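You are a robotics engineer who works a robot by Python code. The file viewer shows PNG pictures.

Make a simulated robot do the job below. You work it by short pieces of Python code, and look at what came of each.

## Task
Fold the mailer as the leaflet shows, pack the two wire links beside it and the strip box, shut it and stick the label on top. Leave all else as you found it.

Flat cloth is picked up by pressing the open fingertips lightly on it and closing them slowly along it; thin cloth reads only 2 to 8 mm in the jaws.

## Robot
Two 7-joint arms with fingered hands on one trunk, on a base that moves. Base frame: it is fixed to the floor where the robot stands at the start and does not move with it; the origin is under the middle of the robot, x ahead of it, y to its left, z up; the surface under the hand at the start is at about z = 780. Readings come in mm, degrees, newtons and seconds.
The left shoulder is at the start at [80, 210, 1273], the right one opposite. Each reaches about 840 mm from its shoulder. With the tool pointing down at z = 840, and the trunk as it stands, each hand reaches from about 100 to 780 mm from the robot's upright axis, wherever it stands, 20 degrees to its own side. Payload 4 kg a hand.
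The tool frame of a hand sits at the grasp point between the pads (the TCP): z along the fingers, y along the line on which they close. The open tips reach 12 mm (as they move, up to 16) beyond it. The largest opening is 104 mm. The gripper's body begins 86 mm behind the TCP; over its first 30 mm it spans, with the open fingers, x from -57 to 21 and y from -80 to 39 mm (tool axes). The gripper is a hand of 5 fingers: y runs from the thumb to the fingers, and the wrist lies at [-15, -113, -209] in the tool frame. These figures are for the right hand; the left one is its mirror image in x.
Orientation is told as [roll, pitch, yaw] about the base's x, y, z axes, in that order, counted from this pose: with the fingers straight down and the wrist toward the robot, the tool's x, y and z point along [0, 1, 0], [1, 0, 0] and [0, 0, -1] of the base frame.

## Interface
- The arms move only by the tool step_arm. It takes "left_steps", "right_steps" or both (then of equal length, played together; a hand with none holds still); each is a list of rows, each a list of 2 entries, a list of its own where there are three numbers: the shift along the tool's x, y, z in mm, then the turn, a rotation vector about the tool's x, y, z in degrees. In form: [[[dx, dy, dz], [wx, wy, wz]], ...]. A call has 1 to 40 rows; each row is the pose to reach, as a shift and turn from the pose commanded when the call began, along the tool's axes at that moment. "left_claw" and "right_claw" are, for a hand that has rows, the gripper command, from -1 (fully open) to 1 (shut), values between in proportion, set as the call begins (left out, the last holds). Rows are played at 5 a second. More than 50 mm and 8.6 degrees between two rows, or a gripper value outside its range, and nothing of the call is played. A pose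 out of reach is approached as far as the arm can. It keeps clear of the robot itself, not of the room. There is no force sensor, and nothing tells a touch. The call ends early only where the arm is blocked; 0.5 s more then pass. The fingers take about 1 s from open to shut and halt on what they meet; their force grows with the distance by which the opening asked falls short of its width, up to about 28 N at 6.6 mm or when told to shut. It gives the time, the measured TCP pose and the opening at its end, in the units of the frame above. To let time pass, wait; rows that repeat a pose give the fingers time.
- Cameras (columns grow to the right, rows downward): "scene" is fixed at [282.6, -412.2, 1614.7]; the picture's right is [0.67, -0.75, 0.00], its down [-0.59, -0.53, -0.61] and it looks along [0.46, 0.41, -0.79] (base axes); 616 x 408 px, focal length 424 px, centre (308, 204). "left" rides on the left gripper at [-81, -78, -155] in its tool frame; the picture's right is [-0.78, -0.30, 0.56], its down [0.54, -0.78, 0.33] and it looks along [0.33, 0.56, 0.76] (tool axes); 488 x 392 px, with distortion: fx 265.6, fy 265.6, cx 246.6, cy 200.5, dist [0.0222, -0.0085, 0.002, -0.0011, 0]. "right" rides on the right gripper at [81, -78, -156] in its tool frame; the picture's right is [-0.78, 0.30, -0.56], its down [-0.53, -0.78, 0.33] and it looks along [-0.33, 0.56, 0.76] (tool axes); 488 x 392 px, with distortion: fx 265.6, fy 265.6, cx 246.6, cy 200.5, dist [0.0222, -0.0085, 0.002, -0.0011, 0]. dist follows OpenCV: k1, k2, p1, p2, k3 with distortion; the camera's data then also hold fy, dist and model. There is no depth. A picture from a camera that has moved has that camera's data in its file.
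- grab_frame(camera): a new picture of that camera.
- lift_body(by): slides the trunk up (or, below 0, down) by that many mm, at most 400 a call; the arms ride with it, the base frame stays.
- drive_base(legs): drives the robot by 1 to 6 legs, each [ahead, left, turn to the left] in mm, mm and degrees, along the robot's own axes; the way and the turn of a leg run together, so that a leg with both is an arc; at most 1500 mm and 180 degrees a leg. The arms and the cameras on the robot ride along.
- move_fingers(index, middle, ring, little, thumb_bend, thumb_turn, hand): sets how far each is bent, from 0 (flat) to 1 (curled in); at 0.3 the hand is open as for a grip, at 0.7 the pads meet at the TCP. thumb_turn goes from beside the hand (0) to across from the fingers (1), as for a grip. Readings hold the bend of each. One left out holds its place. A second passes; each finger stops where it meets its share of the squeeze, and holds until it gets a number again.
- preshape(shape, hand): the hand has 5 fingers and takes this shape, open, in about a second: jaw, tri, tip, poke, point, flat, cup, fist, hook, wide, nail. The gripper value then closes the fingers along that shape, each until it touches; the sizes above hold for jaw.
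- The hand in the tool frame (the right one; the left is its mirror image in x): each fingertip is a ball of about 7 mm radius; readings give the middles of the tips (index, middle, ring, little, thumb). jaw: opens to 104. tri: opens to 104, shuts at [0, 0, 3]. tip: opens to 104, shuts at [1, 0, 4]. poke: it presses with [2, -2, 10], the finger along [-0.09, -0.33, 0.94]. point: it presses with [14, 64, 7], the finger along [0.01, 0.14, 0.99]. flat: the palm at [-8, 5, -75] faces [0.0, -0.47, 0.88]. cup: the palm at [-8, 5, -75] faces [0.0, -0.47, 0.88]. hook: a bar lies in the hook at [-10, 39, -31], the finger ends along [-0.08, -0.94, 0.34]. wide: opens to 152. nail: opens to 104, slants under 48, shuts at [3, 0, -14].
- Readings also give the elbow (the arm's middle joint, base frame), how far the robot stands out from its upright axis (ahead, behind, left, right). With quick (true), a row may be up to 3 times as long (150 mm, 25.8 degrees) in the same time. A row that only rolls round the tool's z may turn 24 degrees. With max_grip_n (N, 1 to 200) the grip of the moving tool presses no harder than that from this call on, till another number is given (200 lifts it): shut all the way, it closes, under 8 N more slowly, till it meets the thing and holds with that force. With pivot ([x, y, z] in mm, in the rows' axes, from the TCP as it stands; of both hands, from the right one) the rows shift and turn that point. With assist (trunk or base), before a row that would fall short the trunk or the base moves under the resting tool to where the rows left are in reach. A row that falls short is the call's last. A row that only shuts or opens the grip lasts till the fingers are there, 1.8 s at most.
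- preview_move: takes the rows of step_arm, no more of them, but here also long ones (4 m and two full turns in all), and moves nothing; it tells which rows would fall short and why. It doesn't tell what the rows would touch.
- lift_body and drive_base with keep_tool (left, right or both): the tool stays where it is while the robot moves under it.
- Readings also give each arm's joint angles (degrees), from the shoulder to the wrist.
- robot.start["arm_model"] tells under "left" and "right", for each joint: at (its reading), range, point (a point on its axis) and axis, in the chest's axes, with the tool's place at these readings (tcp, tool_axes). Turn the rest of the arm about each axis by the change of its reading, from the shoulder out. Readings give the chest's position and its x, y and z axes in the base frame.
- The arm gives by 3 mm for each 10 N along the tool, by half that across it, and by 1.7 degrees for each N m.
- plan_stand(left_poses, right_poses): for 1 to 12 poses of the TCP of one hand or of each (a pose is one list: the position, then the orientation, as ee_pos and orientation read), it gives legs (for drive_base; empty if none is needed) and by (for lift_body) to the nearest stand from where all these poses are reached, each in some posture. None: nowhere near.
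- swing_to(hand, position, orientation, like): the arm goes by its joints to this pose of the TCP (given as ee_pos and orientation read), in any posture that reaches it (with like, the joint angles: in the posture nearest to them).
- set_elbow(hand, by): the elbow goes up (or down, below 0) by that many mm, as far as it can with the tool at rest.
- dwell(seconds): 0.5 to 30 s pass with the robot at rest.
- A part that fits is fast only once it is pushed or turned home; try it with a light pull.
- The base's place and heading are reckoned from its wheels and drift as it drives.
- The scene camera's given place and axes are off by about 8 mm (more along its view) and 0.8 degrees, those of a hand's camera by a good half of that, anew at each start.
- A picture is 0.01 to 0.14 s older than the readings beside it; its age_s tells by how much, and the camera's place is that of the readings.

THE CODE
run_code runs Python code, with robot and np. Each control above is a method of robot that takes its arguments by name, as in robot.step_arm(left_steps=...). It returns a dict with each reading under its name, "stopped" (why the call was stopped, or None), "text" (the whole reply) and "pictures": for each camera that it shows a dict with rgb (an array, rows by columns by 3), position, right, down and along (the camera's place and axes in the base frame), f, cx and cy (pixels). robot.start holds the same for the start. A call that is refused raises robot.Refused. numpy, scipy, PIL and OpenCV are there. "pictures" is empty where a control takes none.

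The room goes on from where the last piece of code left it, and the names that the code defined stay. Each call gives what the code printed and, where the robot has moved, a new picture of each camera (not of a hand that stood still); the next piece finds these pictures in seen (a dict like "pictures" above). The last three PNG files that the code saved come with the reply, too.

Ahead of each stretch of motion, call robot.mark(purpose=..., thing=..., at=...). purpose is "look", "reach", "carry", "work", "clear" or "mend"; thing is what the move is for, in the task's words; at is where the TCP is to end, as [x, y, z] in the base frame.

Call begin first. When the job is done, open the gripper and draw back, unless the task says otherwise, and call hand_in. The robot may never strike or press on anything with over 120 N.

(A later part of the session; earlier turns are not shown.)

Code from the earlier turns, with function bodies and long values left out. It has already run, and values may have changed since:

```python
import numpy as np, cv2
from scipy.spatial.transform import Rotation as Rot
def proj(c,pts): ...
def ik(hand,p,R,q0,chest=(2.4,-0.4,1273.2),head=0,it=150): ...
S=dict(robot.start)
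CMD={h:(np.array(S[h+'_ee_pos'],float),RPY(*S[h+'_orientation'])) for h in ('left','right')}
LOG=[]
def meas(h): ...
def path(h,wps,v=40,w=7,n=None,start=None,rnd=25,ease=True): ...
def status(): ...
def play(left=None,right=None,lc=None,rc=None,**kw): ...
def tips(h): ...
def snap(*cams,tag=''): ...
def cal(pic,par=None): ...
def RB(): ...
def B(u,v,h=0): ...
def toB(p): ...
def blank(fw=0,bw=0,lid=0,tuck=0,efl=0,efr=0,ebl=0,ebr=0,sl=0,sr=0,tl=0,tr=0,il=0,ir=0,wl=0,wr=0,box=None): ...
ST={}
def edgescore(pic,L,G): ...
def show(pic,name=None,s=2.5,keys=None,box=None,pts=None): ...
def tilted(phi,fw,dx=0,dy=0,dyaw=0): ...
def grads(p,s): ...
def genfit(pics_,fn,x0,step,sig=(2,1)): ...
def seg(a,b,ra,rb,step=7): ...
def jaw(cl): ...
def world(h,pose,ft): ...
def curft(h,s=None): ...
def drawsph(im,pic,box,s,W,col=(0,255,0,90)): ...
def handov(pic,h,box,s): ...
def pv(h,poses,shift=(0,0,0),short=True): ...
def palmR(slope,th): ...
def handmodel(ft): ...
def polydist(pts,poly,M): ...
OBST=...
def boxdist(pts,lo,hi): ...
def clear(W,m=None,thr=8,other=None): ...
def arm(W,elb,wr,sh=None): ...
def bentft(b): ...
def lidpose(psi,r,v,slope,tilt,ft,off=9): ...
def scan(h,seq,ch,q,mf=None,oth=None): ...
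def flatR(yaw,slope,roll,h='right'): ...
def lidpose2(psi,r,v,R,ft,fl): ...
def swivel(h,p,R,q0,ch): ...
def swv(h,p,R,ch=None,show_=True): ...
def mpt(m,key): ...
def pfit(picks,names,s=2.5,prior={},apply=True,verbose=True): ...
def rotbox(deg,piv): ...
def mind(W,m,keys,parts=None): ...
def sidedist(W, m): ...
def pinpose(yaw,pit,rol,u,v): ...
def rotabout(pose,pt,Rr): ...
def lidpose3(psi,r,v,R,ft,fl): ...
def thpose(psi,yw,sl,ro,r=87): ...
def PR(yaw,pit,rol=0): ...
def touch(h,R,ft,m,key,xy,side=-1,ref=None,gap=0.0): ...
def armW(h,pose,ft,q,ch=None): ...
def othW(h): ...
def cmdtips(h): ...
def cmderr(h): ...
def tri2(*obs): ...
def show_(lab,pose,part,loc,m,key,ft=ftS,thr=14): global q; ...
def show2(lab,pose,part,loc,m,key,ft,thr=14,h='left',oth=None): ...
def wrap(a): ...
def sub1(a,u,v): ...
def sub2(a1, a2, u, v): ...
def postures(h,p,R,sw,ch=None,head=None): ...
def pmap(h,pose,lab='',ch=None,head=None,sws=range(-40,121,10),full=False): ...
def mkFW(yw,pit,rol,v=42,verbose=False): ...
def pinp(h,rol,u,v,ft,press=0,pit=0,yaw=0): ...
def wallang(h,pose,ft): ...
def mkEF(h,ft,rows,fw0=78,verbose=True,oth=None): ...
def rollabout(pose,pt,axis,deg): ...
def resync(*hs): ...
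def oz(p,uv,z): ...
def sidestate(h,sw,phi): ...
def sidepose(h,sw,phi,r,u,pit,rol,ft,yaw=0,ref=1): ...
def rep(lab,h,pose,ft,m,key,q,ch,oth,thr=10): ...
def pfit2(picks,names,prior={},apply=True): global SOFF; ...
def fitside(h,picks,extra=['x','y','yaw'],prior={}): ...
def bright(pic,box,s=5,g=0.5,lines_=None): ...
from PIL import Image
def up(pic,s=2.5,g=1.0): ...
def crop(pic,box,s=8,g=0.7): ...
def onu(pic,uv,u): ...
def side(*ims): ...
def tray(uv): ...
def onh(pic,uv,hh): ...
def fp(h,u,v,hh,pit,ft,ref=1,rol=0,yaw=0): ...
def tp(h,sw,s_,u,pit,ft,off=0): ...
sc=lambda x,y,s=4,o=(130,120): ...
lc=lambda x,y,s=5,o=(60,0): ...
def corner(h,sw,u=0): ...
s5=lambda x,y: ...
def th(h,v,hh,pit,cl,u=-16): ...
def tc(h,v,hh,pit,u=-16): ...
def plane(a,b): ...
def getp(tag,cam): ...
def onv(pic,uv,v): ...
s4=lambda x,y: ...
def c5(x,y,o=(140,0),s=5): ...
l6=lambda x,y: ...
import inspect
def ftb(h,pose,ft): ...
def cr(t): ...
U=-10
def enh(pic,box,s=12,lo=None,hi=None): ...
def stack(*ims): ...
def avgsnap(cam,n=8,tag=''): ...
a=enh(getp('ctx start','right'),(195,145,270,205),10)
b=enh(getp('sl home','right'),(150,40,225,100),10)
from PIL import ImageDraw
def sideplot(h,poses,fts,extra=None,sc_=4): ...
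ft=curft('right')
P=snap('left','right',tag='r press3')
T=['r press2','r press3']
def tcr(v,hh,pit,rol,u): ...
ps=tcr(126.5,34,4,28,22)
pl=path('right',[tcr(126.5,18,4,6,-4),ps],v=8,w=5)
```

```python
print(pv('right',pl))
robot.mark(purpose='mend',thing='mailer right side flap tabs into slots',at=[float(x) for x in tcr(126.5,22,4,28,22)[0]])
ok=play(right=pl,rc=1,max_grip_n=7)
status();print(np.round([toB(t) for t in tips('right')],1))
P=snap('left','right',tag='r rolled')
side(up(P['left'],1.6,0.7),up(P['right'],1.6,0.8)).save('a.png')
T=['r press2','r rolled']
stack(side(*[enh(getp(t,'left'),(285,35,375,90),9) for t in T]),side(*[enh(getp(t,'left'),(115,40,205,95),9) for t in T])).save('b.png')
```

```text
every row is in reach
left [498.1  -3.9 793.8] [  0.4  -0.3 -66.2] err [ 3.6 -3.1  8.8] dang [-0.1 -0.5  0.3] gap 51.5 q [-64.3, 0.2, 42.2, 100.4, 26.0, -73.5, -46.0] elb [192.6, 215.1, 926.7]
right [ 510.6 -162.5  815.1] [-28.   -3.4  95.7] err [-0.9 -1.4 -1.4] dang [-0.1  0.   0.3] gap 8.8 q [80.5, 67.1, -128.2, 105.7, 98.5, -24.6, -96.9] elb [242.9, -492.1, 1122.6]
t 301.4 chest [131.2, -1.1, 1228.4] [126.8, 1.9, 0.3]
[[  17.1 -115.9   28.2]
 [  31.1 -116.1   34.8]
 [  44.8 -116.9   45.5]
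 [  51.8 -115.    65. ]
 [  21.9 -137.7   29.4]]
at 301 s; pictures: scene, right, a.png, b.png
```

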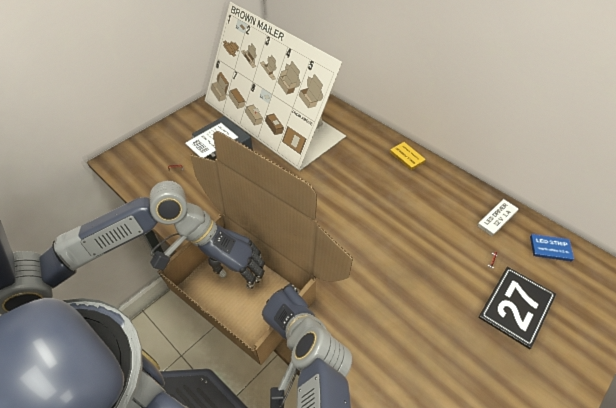

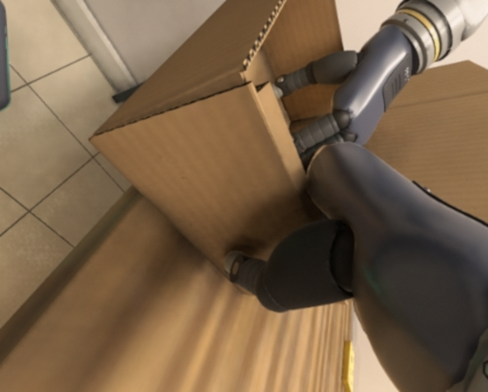

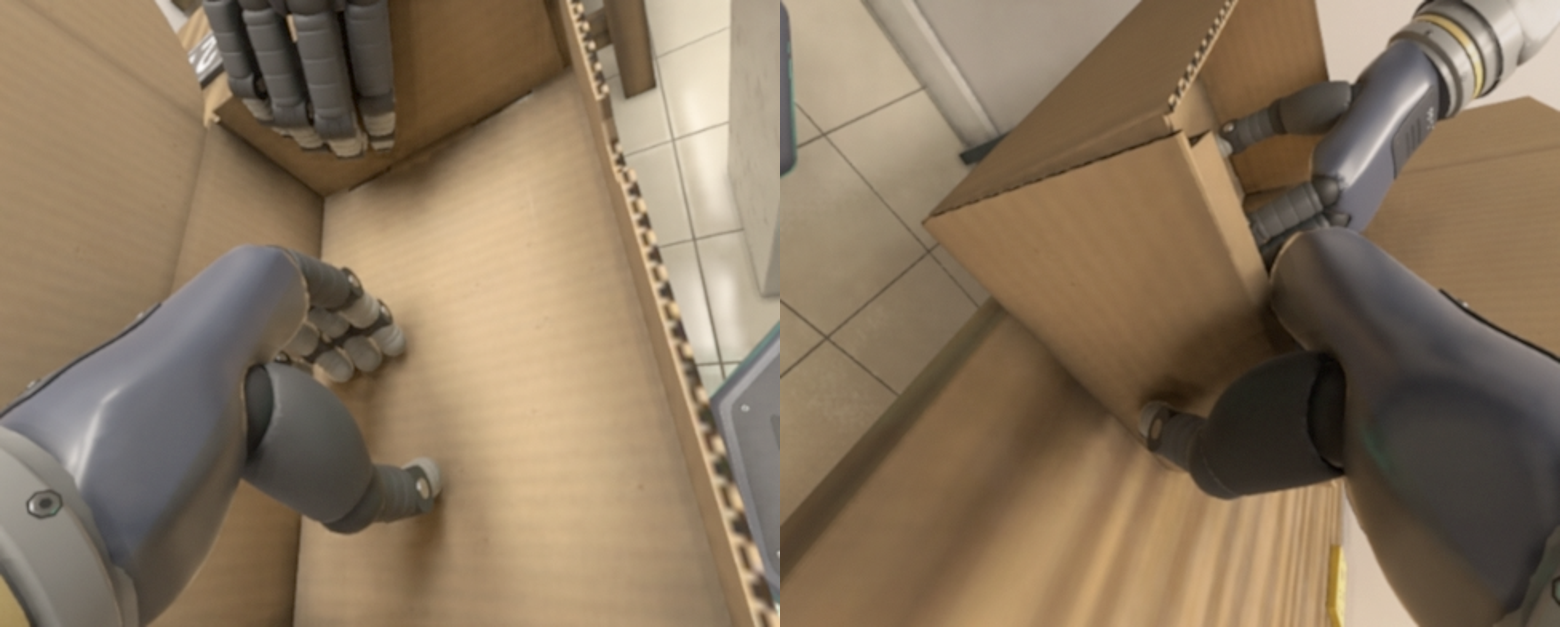

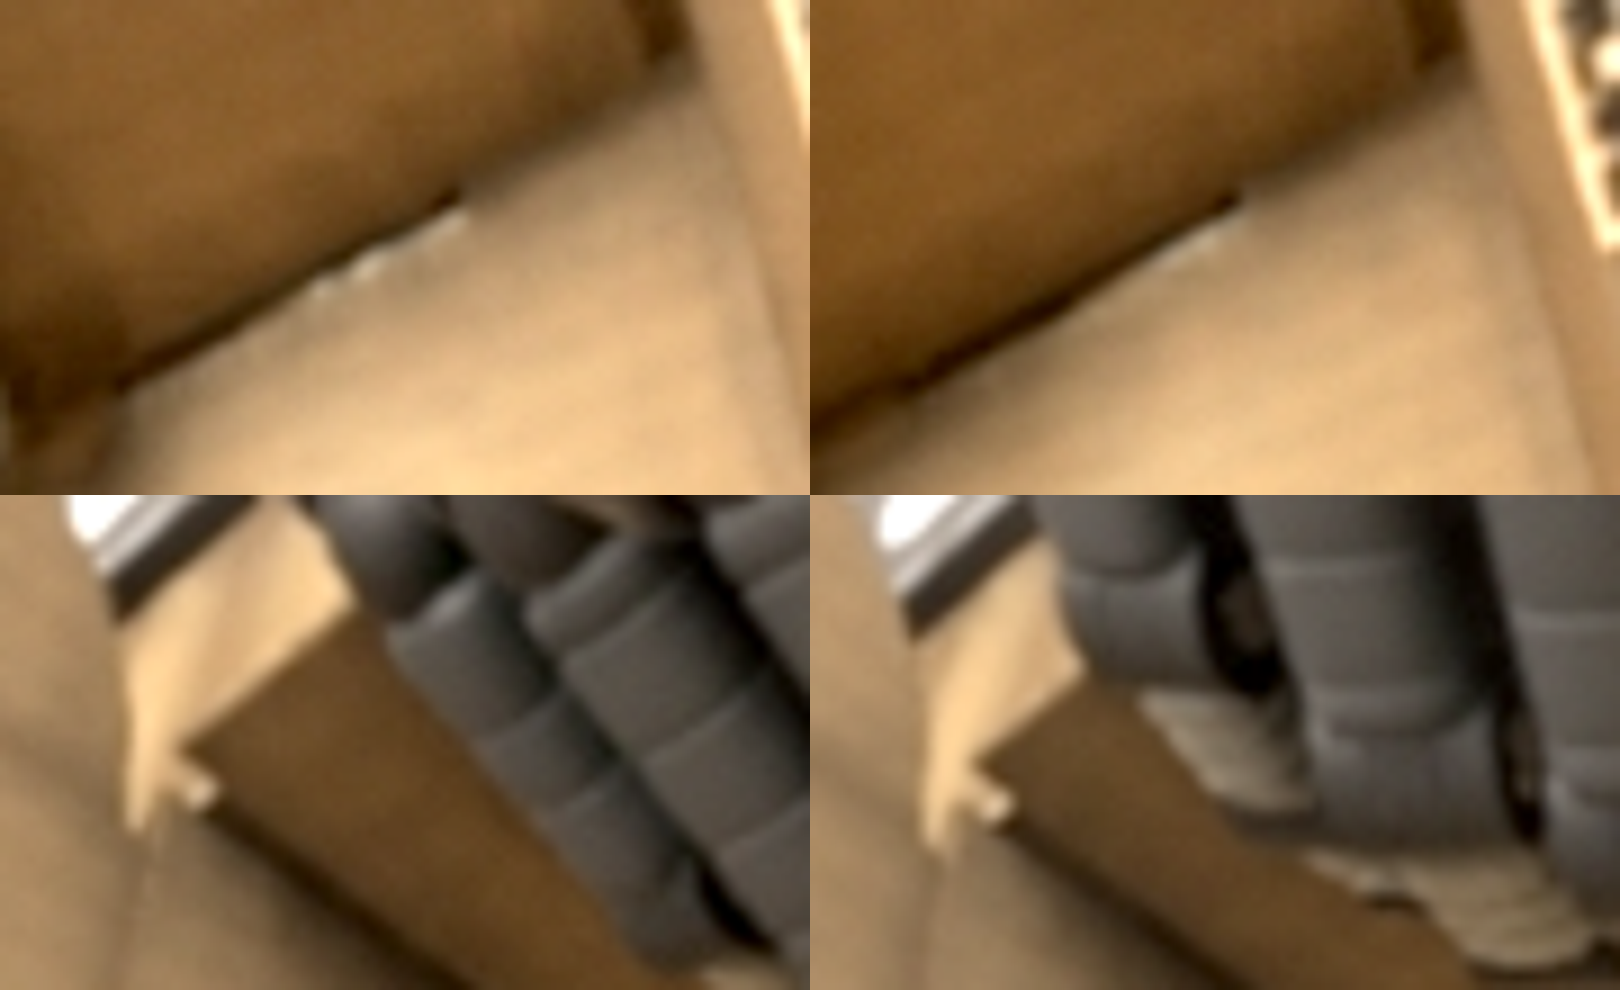

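```python
def rimview(t):
    pic=getp(t,'right'); uv=proj(cal(pic),B(-80,-128,90)); u,v=int(uv[0]),int(uv[1])
    return enh(pic,(u-35,max(0,v-25),u+55,max(0,v-25)+55),9)
def cmp(T):
    stack(side(*[enh(getp(t,'left'),(280,35,370,90),9) for t in T]),side(*[rimview(t) for t in T])).save('b.png')
ok=play(right=path('right',[tcr(127,17,4,28,22)],v=4,w=3.5),rc=1)
status();print(np.round([toB(t) for t in tips('right')],1), np.round(toB(meas('right')[0]),1))
P=snap('left','right',tag='r palm1')
side(up(P['left'],1.6,0.7),up(P['right'],1.6,0.8)).save('a.png')
cmp(['r rolled','r palm1'])
```

```text
left [497.6  -3.6 793.8] [  0.5  -0.3 -66.2] err [ 3.1 -2.8  8.8] dang [-0.1 -0.6  0.3] gap 51.9 q [-64.3, 0.3, 42.2, 100.3, 25.9, -73.4, -46.0] elb [192.6, 215.1, 926.7]
right [ 509.6 -163.2  806.4] [-28.1  -3.4  95.1] err [-1.9 -1.6  6.9] dang [-0.1 -0.1 -0.3] gap 8.9 q [80.9, 65.5, -128.7, 104.2, 98.4, -24.4, -98.2] elb [243.9, -487.8, 1115.5]
t 303.1 chest [130.9, -1.0, 1227.2] [126.8, 1.9, 0.3]
[[  16.2 -118.7   19.1]
 [  31.7 -115.7   26.4]
 [  45.1 -117.5   37.4]
 [  50.9 -116.    56.4]
 [  23.3 -138.5   23.2]] [  20.  -128.4   23.9]
at 303 s; pictures: scene, right, a.png, b.png
```

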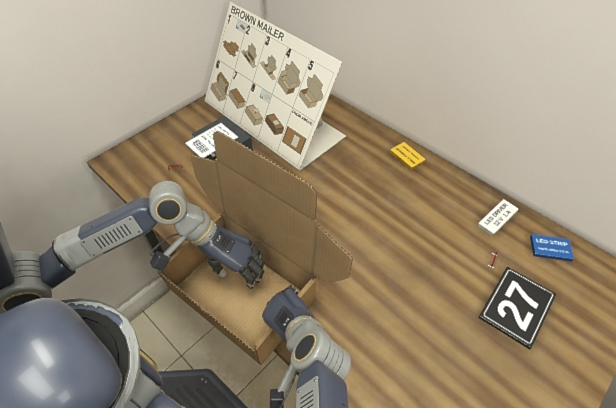

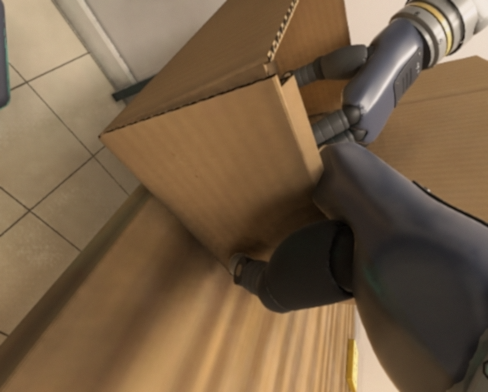

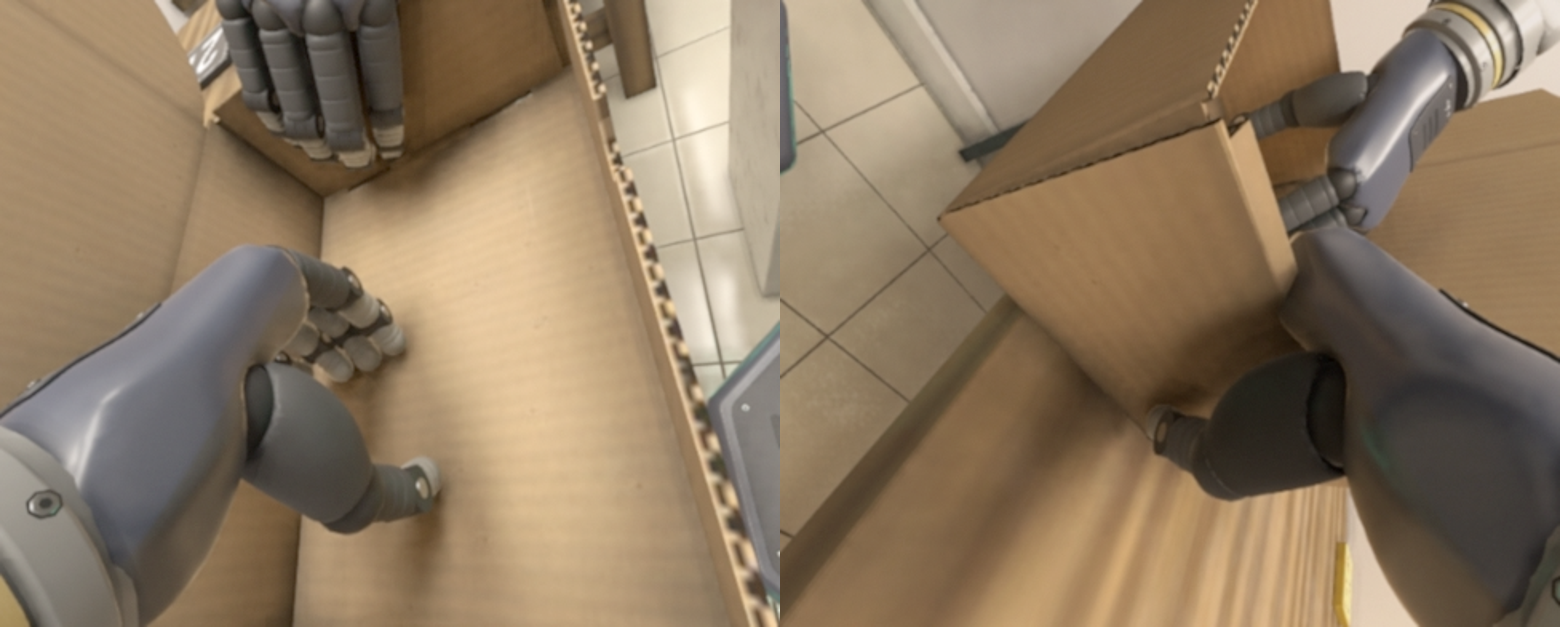

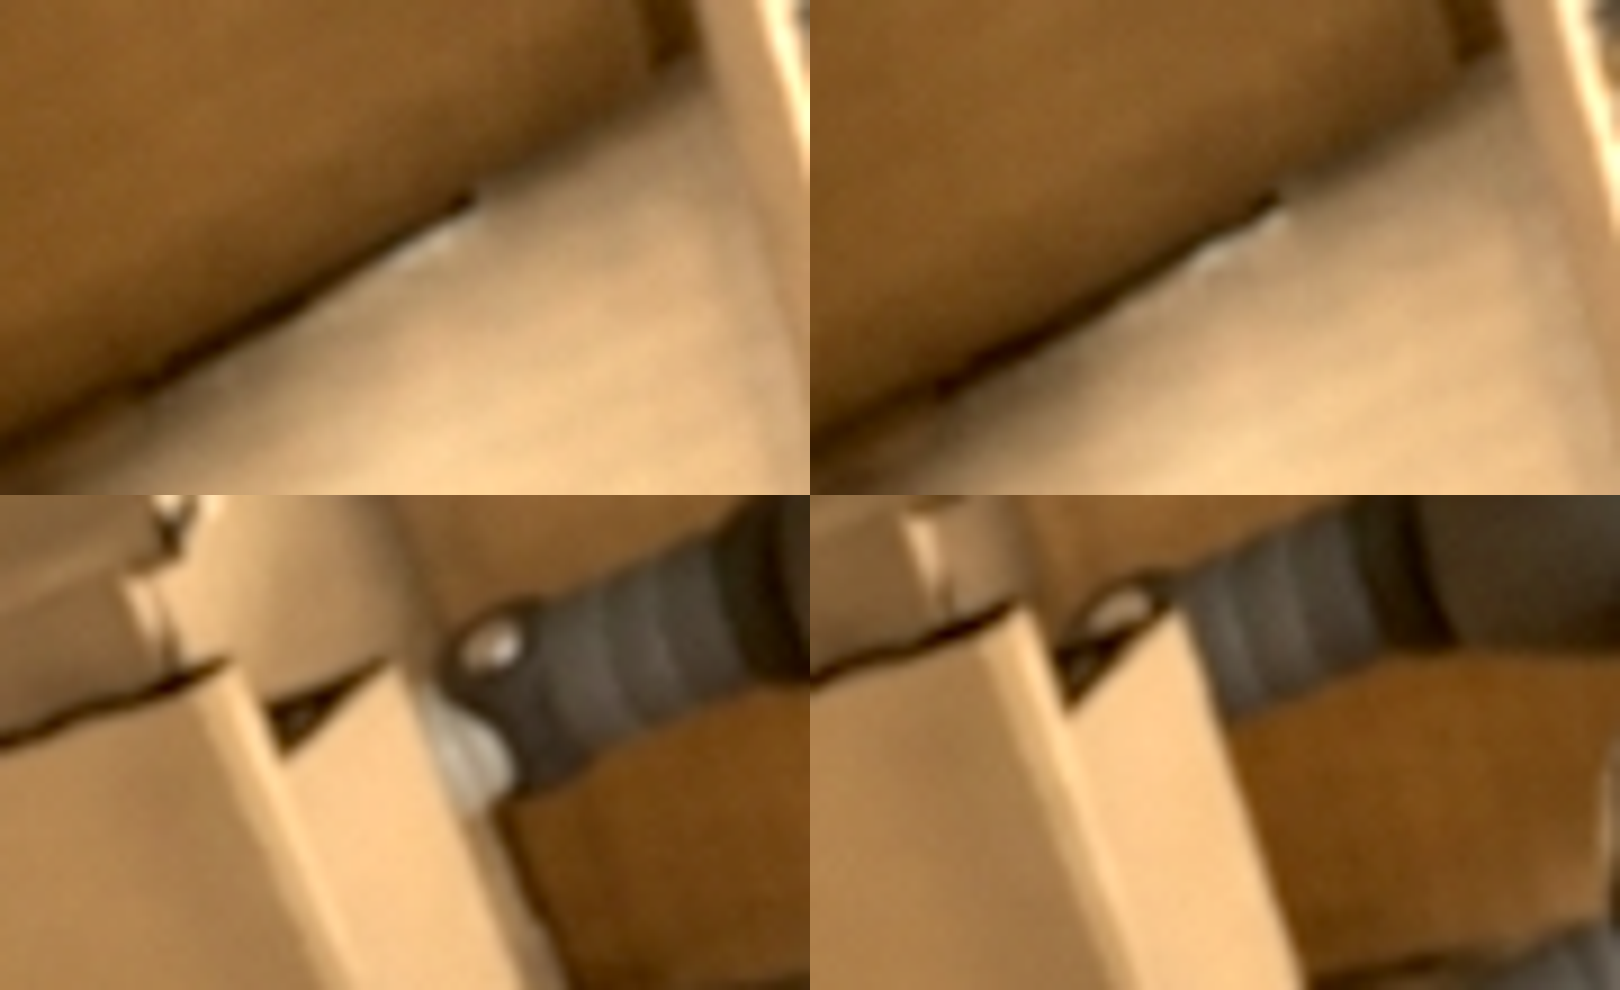

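```python
ok=play(right=path('right',[tcr(127,7,4,31,22)],v=3,w=3.5),rc=1,max_grip_n=7)
status();print(np.round([toB(t) for t in tips('right')],1), np.round(toB(meas('right')[0]),1))
P=snap('left','right',tag='r palm2')
side(up(P['left'],1.6,0.7),up(P['right'],1.6,0.8)).save('a.png')
cmp(['r palm1','r palm2'])
```

```text
left [496.4  -2.  794.4] [  0.5  -0.3 -66.3] err [ 1.9 -1.2  9.4] dang [-0.1 -0.6  0.2] gap 51.8 q [-64.3, 0.4, 42.2, 100.5, 25.8, -73.7, -46.0] elb [189.2, 214.4, 925.0]
right [ 510.3 -161.5  803.5] [-29.2  -3.6  94.6] err [-1.2  0.1 14. ] dang [ 0.   1.9 -0.9] gap 9.2 q [81.3, 65.2, -129.7, 104.3, 97.8, -22.5, -98.5] elb [238.3, -488.3, 1110.6]
t 304.3 chest [130.7, -0.7, 1226.2] [126.9, 1.9, 0.3]
[[  17.3 -117.9   16.5]
 [  31.5 -115.4   24.3]
 [  45.1 -117.1   35.4]
 [  51.2 -114.8   54.1]
 [  24.6 -138.2   17.8]] [  20.8 -126.8   21. ]
at 305 s; pictures: scene, right, a.png, b.png
```

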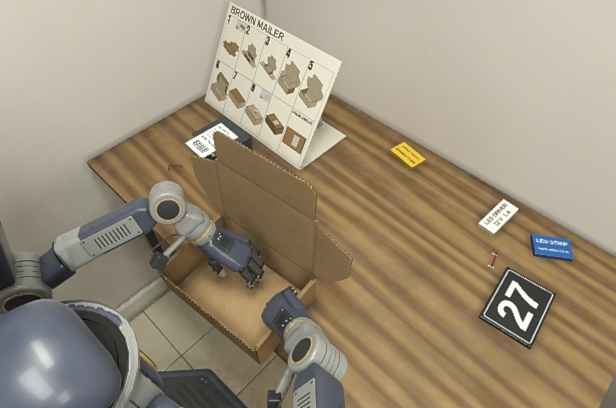

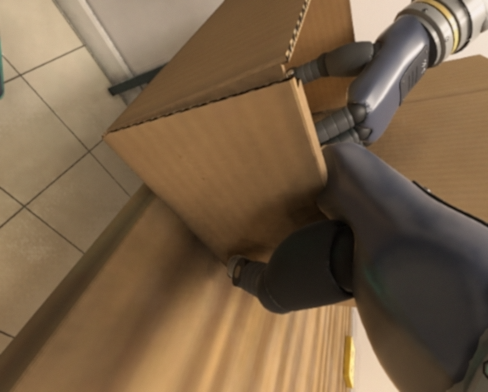

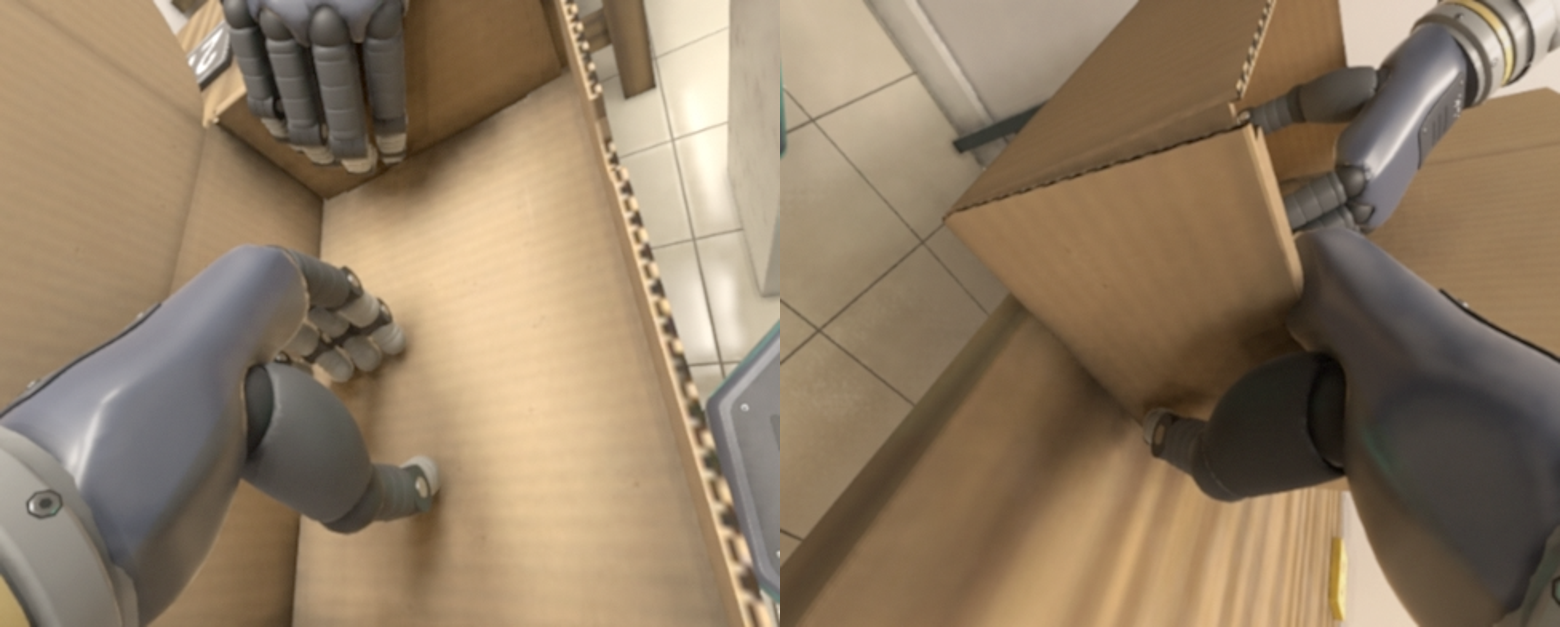

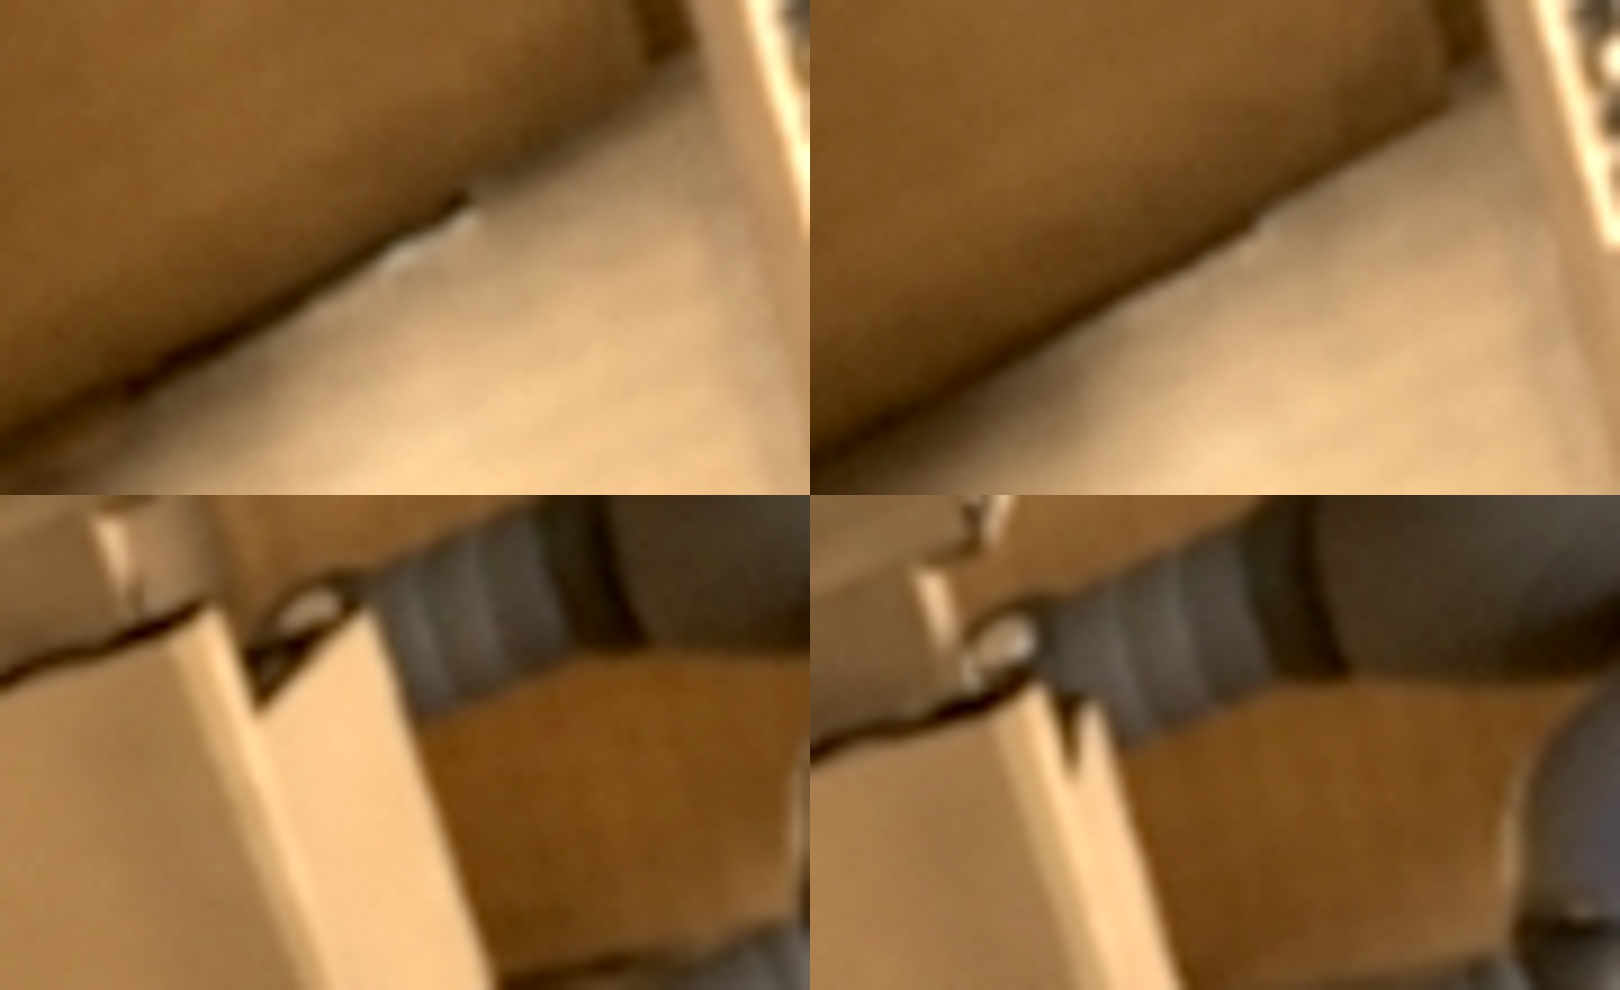

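```python
robot.mark(purpose='clear',thing='mailer right side wall',at=[float(x) for x in tcr(127,40,4,26,22)[0]])
pl=[CMD['right']]*2+path('right',[tcr(127,40,4,26,22)],v=7,w=3.5)
ok=play(right=pl,rc=0.55,max_grip_n=200)
status();print(np.round([toB(t) for t in tips('right')],1), np.round(toB(meas('right')[0]),1))
P=snap('left','right',tag='r palm3')
side(up(P['left'],1.6,0.7),up(P['right'],1.6,0.8)).save('a.png')
cmp(['r palm2','r palm3'])
```

```text
left [496.9  -3.5 794.1] [  0.3  -0.3 -66.4] err [ 2.4 -2.7  9.1] dang [-0.2 -0.4  0.1] gap 51.8 q [-64.3, 0.3, 42.2, 100.5, 26.0, -73.7, -46.0] elb [190.6, 217.4, 930.4]
right [ 509.9 -160.5  823.1] [-26.4  -3.6  95.4] err [-1.6  1.1  0.6] dang [ 0.  -0.3  0.1] gap 20.6 q [78.7, 69.4, -127.3, 106.5, 100.0, -25.0, -94.2] elb [255.0, -495.4, 1132.0]
t 307.9 chest [133.0, -2.1, 1228.5] [126.8, 1.9, 0.3]
[[  16.2 -107.4   35.9]
 [  31.9 -107.9   43.3]
 [  45.5 -106.5   53.7]
 [  51.7 -105.6   72.5]
 [  23.4 -145.3   37.3]] [  20.4 -125.8   40.6]
at 308 s; pictures: scene, right, a.png, b.png
```

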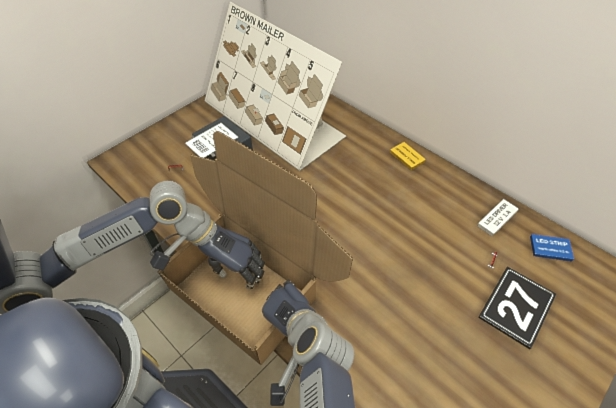

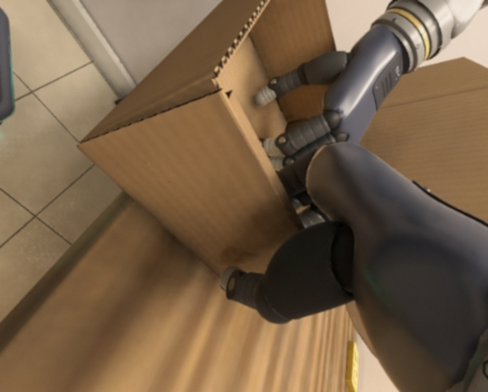

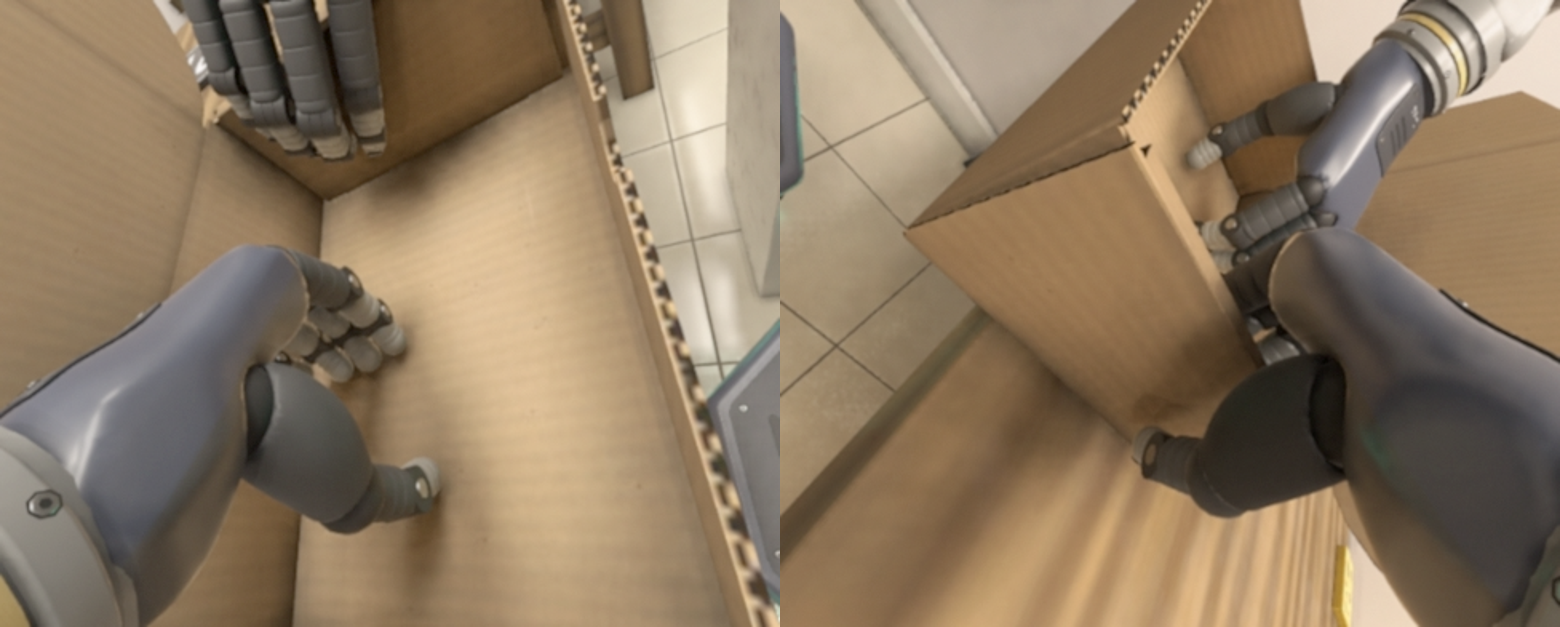

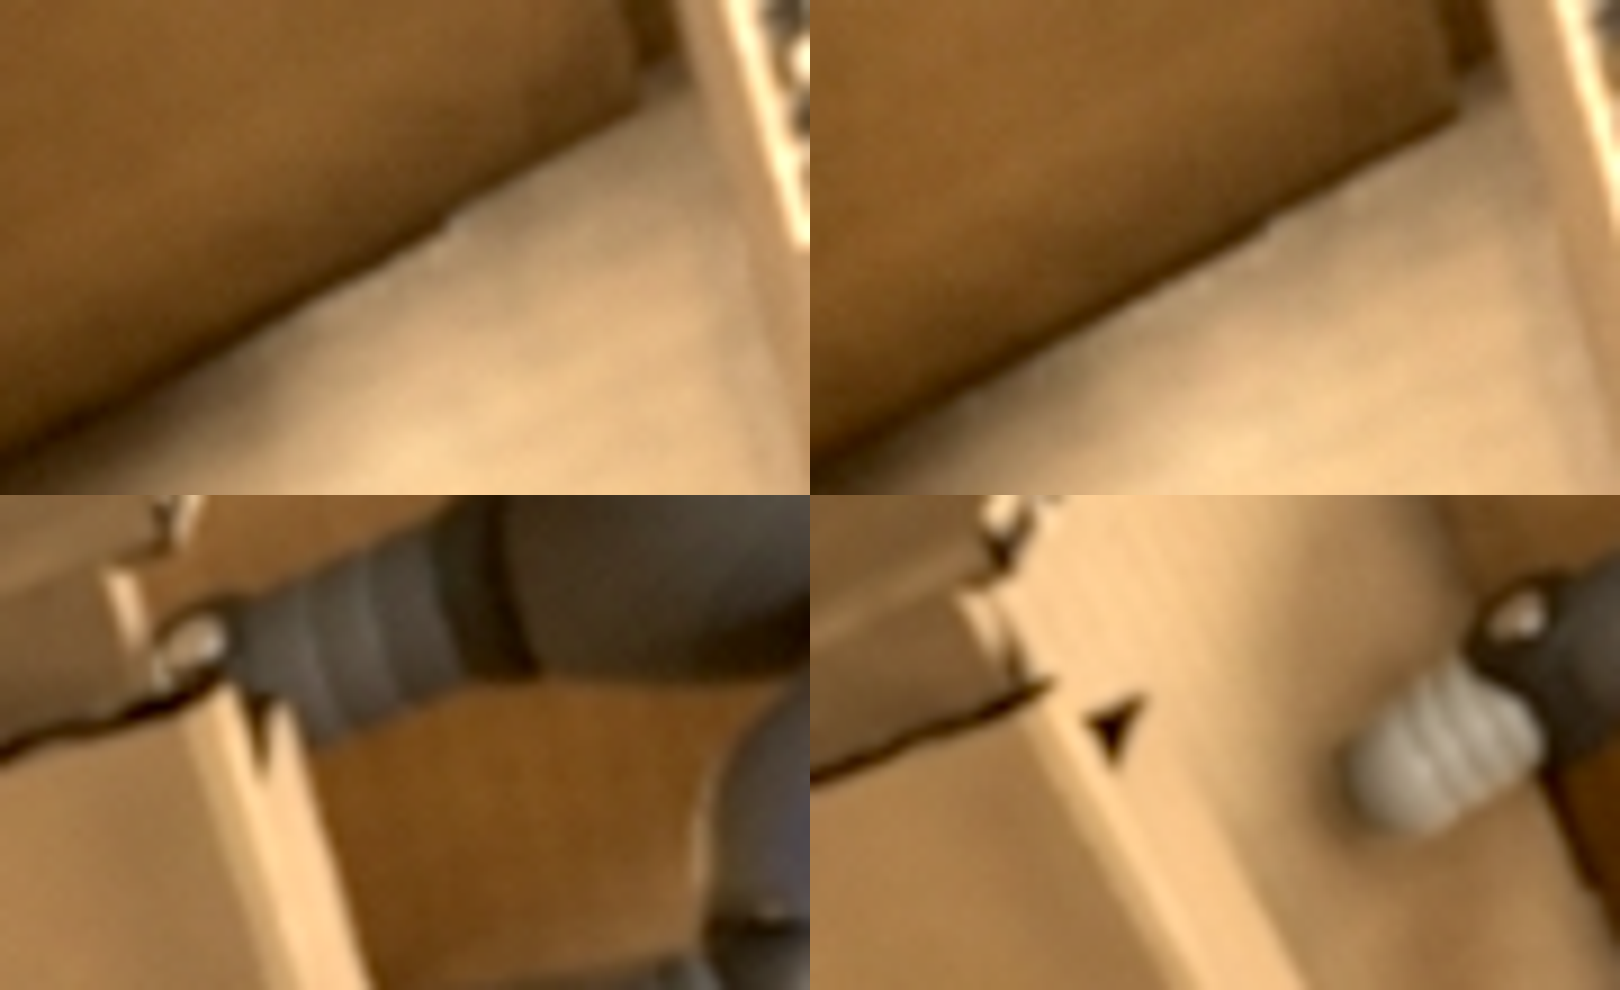

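```python
ST.update(sr=90,tr=90,ir=90)
print(S['stands out'],S['trunk travel left (down, up)'],S['chest position'],S['chest axes'])
print(robot.start['chest position'],robot.start['stands out'],robot.start['trunk travel left (down, up)'])
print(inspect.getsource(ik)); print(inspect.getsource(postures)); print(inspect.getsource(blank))
print(robot.start['arm_model']['right'])
sc0=avgsnap('scene',10,'scene avg1')
a=crop(sc0,(470,190,590,280),8,0.9); b=crop(sc0,(160,110,260,185),8,0.9)
a.save('a.png'); b.save('b.png')
```

```text
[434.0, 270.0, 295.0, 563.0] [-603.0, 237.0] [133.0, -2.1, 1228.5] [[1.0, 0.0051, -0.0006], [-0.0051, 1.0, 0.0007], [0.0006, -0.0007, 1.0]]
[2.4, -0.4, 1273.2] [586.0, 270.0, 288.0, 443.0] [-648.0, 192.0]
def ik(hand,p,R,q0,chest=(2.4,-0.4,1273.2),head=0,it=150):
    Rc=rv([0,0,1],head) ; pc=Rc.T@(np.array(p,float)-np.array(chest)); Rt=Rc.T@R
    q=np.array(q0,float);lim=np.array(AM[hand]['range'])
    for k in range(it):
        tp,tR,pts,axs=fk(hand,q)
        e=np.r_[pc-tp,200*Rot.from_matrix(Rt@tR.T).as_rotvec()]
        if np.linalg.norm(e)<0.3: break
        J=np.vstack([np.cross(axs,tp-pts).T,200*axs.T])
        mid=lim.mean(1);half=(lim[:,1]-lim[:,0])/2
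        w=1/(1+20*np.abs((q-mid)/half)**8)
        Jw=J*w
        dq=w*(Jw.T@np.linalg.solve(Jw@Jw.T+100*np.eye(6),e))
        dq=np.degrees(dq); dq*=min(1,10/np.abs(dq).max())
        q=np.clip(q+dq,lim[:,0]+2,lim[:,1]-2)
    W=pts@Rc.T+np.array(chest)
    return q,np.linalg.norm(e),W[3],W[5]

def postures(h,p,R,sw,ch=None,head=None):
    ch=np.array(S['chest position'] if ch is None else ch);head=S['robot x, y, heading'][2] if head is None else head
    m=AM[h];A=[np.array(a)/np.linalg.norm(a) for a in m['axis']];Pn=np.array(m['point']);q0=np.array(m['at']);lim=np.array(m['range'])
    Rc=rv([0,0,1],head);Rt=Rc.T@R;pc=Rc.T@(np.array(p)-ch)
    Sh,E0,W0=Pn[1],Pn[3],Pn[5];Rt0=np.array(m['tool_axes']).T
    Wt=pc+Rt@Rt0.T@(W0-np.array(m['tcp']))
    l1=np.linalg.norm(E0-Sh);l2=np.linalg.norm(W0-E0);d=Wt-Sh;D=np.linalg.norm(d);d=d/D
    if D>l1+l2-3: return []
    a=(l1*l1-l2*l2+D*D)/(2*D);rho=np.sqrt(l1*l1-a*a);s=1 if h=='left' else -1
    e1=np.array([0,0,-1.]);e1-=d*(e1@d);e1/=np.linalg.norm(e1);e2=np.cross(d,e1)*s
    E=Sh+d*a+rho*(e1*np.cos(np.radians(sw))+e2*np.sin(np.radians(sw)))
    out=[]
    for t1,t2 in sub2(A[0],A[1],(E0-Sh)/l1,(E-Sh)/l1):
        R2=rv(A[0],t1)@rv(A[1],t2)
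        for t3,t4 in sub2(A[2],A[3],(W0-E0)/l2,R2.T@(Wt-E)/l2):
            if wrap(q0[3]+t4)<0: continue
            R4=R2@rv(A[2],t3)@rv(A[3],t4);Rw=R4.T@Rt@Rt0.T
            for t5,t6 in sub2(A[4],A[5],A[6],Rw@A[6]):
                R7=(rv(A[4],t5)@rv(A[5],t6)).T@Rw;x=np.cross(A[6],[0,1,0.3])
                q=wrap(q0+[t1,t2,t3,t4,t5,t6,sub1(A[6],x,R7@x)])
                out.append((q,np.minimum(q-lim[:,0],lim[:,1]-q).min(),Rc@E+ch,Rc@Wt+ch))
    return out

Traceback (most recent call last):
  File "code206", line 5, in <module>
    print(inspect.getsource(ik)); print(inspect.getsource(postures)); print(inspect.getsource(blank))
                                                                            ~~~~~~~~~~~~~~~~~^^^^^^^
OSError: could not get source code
at 308 s; pictures: none, as the robot has not moved
```

```python
print(robot.start['arm_model']['right'])
sc0=avgsnap('scene',10,'scene avg1')
a=crop(sc0,(470,190,590,280),8,0.9); b=crop(sc0,(160,110,260,185),8,0.9)
a.save('a.png'); b.save('b.png')
m=blank(**ST)
for k in ('lid','tuck','wr','wl','fw','bw'): print(k,np.round([toB(p) for p in m[k]]).astype(int).tolist())
print(OBST)
```

```text
{'at': [37.55, 15.69, -0.41, 106.5, 21.43, -91.04, -30.68], 'range': [[-107.0, 107.0], [-66.0, 124.0], [-147.0, 147.0], [2.0, 147.0], [-164.0, 164.0], [-115.0, 115.0], [-172.0, 172.0]], 'point': [[77.1, -209.1, 70.4], [77.3, -209.1, 0.4], [96.8, -224.0, -86.2], [126.9, -247.1, -293.7], [183.1, -289.6, -225.5], [320.6, -393.6, -116.4], [362.9, -393.7, -172.2]], 'axis': [[0.0021, -0.0007, -1.0], [-0.6094, -0.7929, -0.0008], [0.2165, -0.1655, -0.9621], [-0.604, -0.797, 0.0012], [0.6739, -0.5099, 0.5346], [-0.4067, -0.8602, -0.3077], [0.6044, -0.0008, -0.7967]], 'slides': [False, False, False, False, False, False, False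], 'tcp': [434.7, -378.8, -325.3], 'tool_axes': [[0.0002, 1.0, -0.0008], [1.0, -0.0002, 0.0032], [0.0032, -0.0008, -1.0]]}
lid [[92, -121, 88], [103, -121, 256], [103, 121, 256], [92, 121, 88], [92, -121, 88]]
tuck [[103, -117, 256], [107, -117, 320], [108, -112, 332], [108, -100, 337], [108, 100, 337], [108, 112, 332], [107, 117, 320], [103, 117, 256], [103, -117, 256]]
wr [[92, -121, 90], [92, -137, 92], [92, -163, 108], [94, -183, 133], [95, -200, 161], [99, -200, 223], [102, -121, 249], [92, -121, 90]]
wl [[92, 121, 90], [92, 137, 92], [93, 163, 108], [95, 183, 133], [97, 200, 161], [101, 200, 223], [102, 121, 249], [92, 121, 90]]
fw [[-86, -128, 0], [-92, -128, 86], [-92, -11, 86], [-91, -8, 78], [-91, 0, 75], [-91, 8, 78], [-92, 11, 86], [-92, 128, 86], [-86, 128, 0], [-86, -128, 0]]
bw [[86, -128, 0], [92, -128, 88], [92, 128, 88], [86, 128, 0], [86, -128, 0]]
{'cabinet': ((-500, -900, 0), (255, -324, 952)), 'table': ((438, -690, 745), (1120, -300, 781.0)), 'stand': ((645, 245, 780), (795, 375, 862)), 'leaflet': ((832, 110, 780), (1020, 540, 1130)), 'plate': ((778, -545, 780), (930, -430, 794)), 'label': ((610, 245, 850), (795, 375, 866)), 'link2': ((570, 315, 780), (620, 365, 803)), 'table2': ((444, -300, 745), (1120, 50, 781.0)), 'table3': ((451, 50, 745), (1120, 560, 781.0)), 'wall': ((-500, 565, 0), (1200, 700, 2000))}
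at 308 s; pictures: a.png, b.png
```

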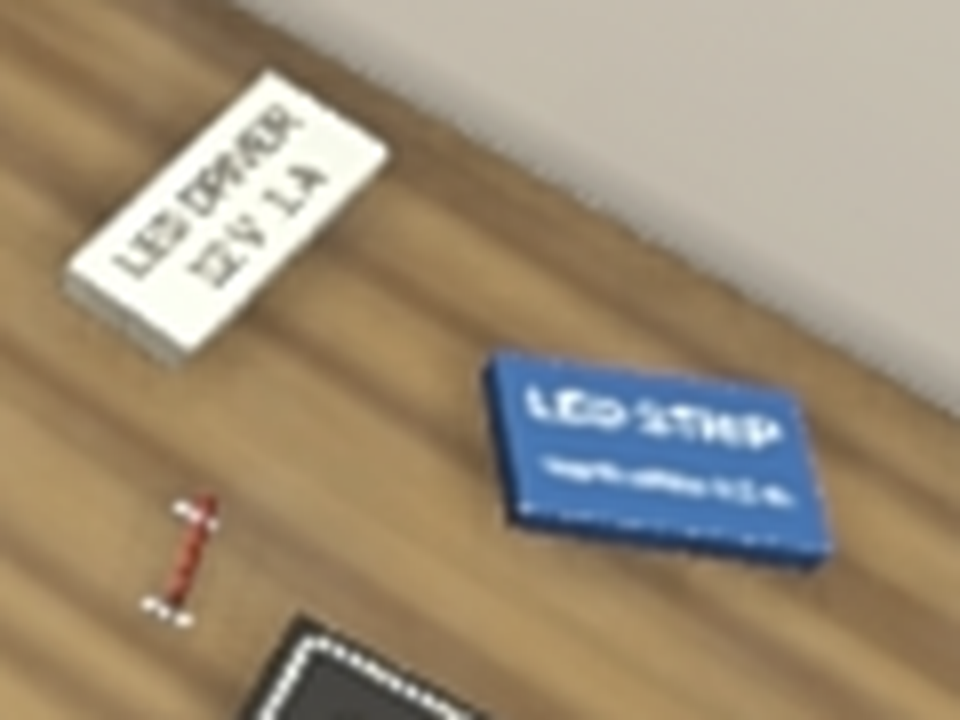

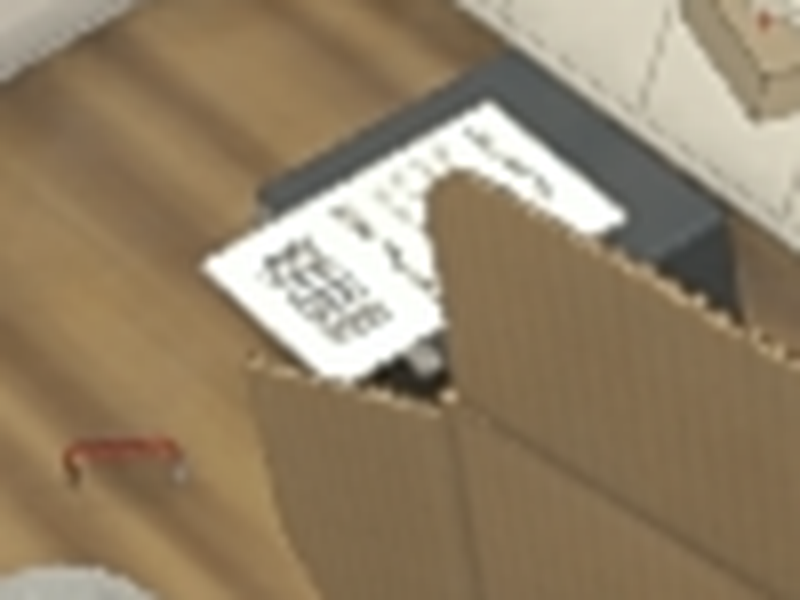

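```python
def views(pt,maxd=900,cams=('left','right')):
    out=[];last={}
    for i,p in enumerate(LOG):
        if p['cam'] not in cams: continue
        d=np.array(pt)-np.array(p['position']); z=d@np.array(p['along'])
        if z<30 or np.linalg.norm(d)>maxd: continue
        x=d@np.array(p['right'])/z;y=d@np.array(p['down'])/z
        if abs(x)>0.9 or abs(y)>0.72: continue
        k=p['cam']
        if k in last and np.linalg.norm(np.array(p['position'])-last[k])<12: continue
        last[k]=np.array(p['position'])
        out.append((i,np.linalg.norm(d),proj(cal(p),np.array(pt,float))))
    return out
def sheet(pt,vs,mm=60,size=190,cols=8):
    tiles=[]
    for i,d,uv in vs:
        r=max(8,int(mm*265/d));u,v=int(uv[0]),int(uv[1])
        t=Image.fromarray(LOG[i]['rgb']).crop((u-r,v-r,u+r,v+r)).resize((size,size),Image.BICUBIC)
        ImageDraw.Draw(t).text((2,2),'%d %s %d'%(i,LOG[i]['cam'][0],d),fill='yellow');tiles.append(t)
    rows=[side(*tiles[k:k+cols]) for k in range(0,len(tiles),cols)]
    return stack(*rows)
v2=views((595,340,790));print(len(v2)); sheet((595,340,790),v2[:56]).save('a.png')
v1=views((920,-398,790));print(len(v1)); sheet((920,-398,790),v1[:56]).save('b.png')
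```

```text
42
47
at 308 s; pictures: a.png, b.png
```

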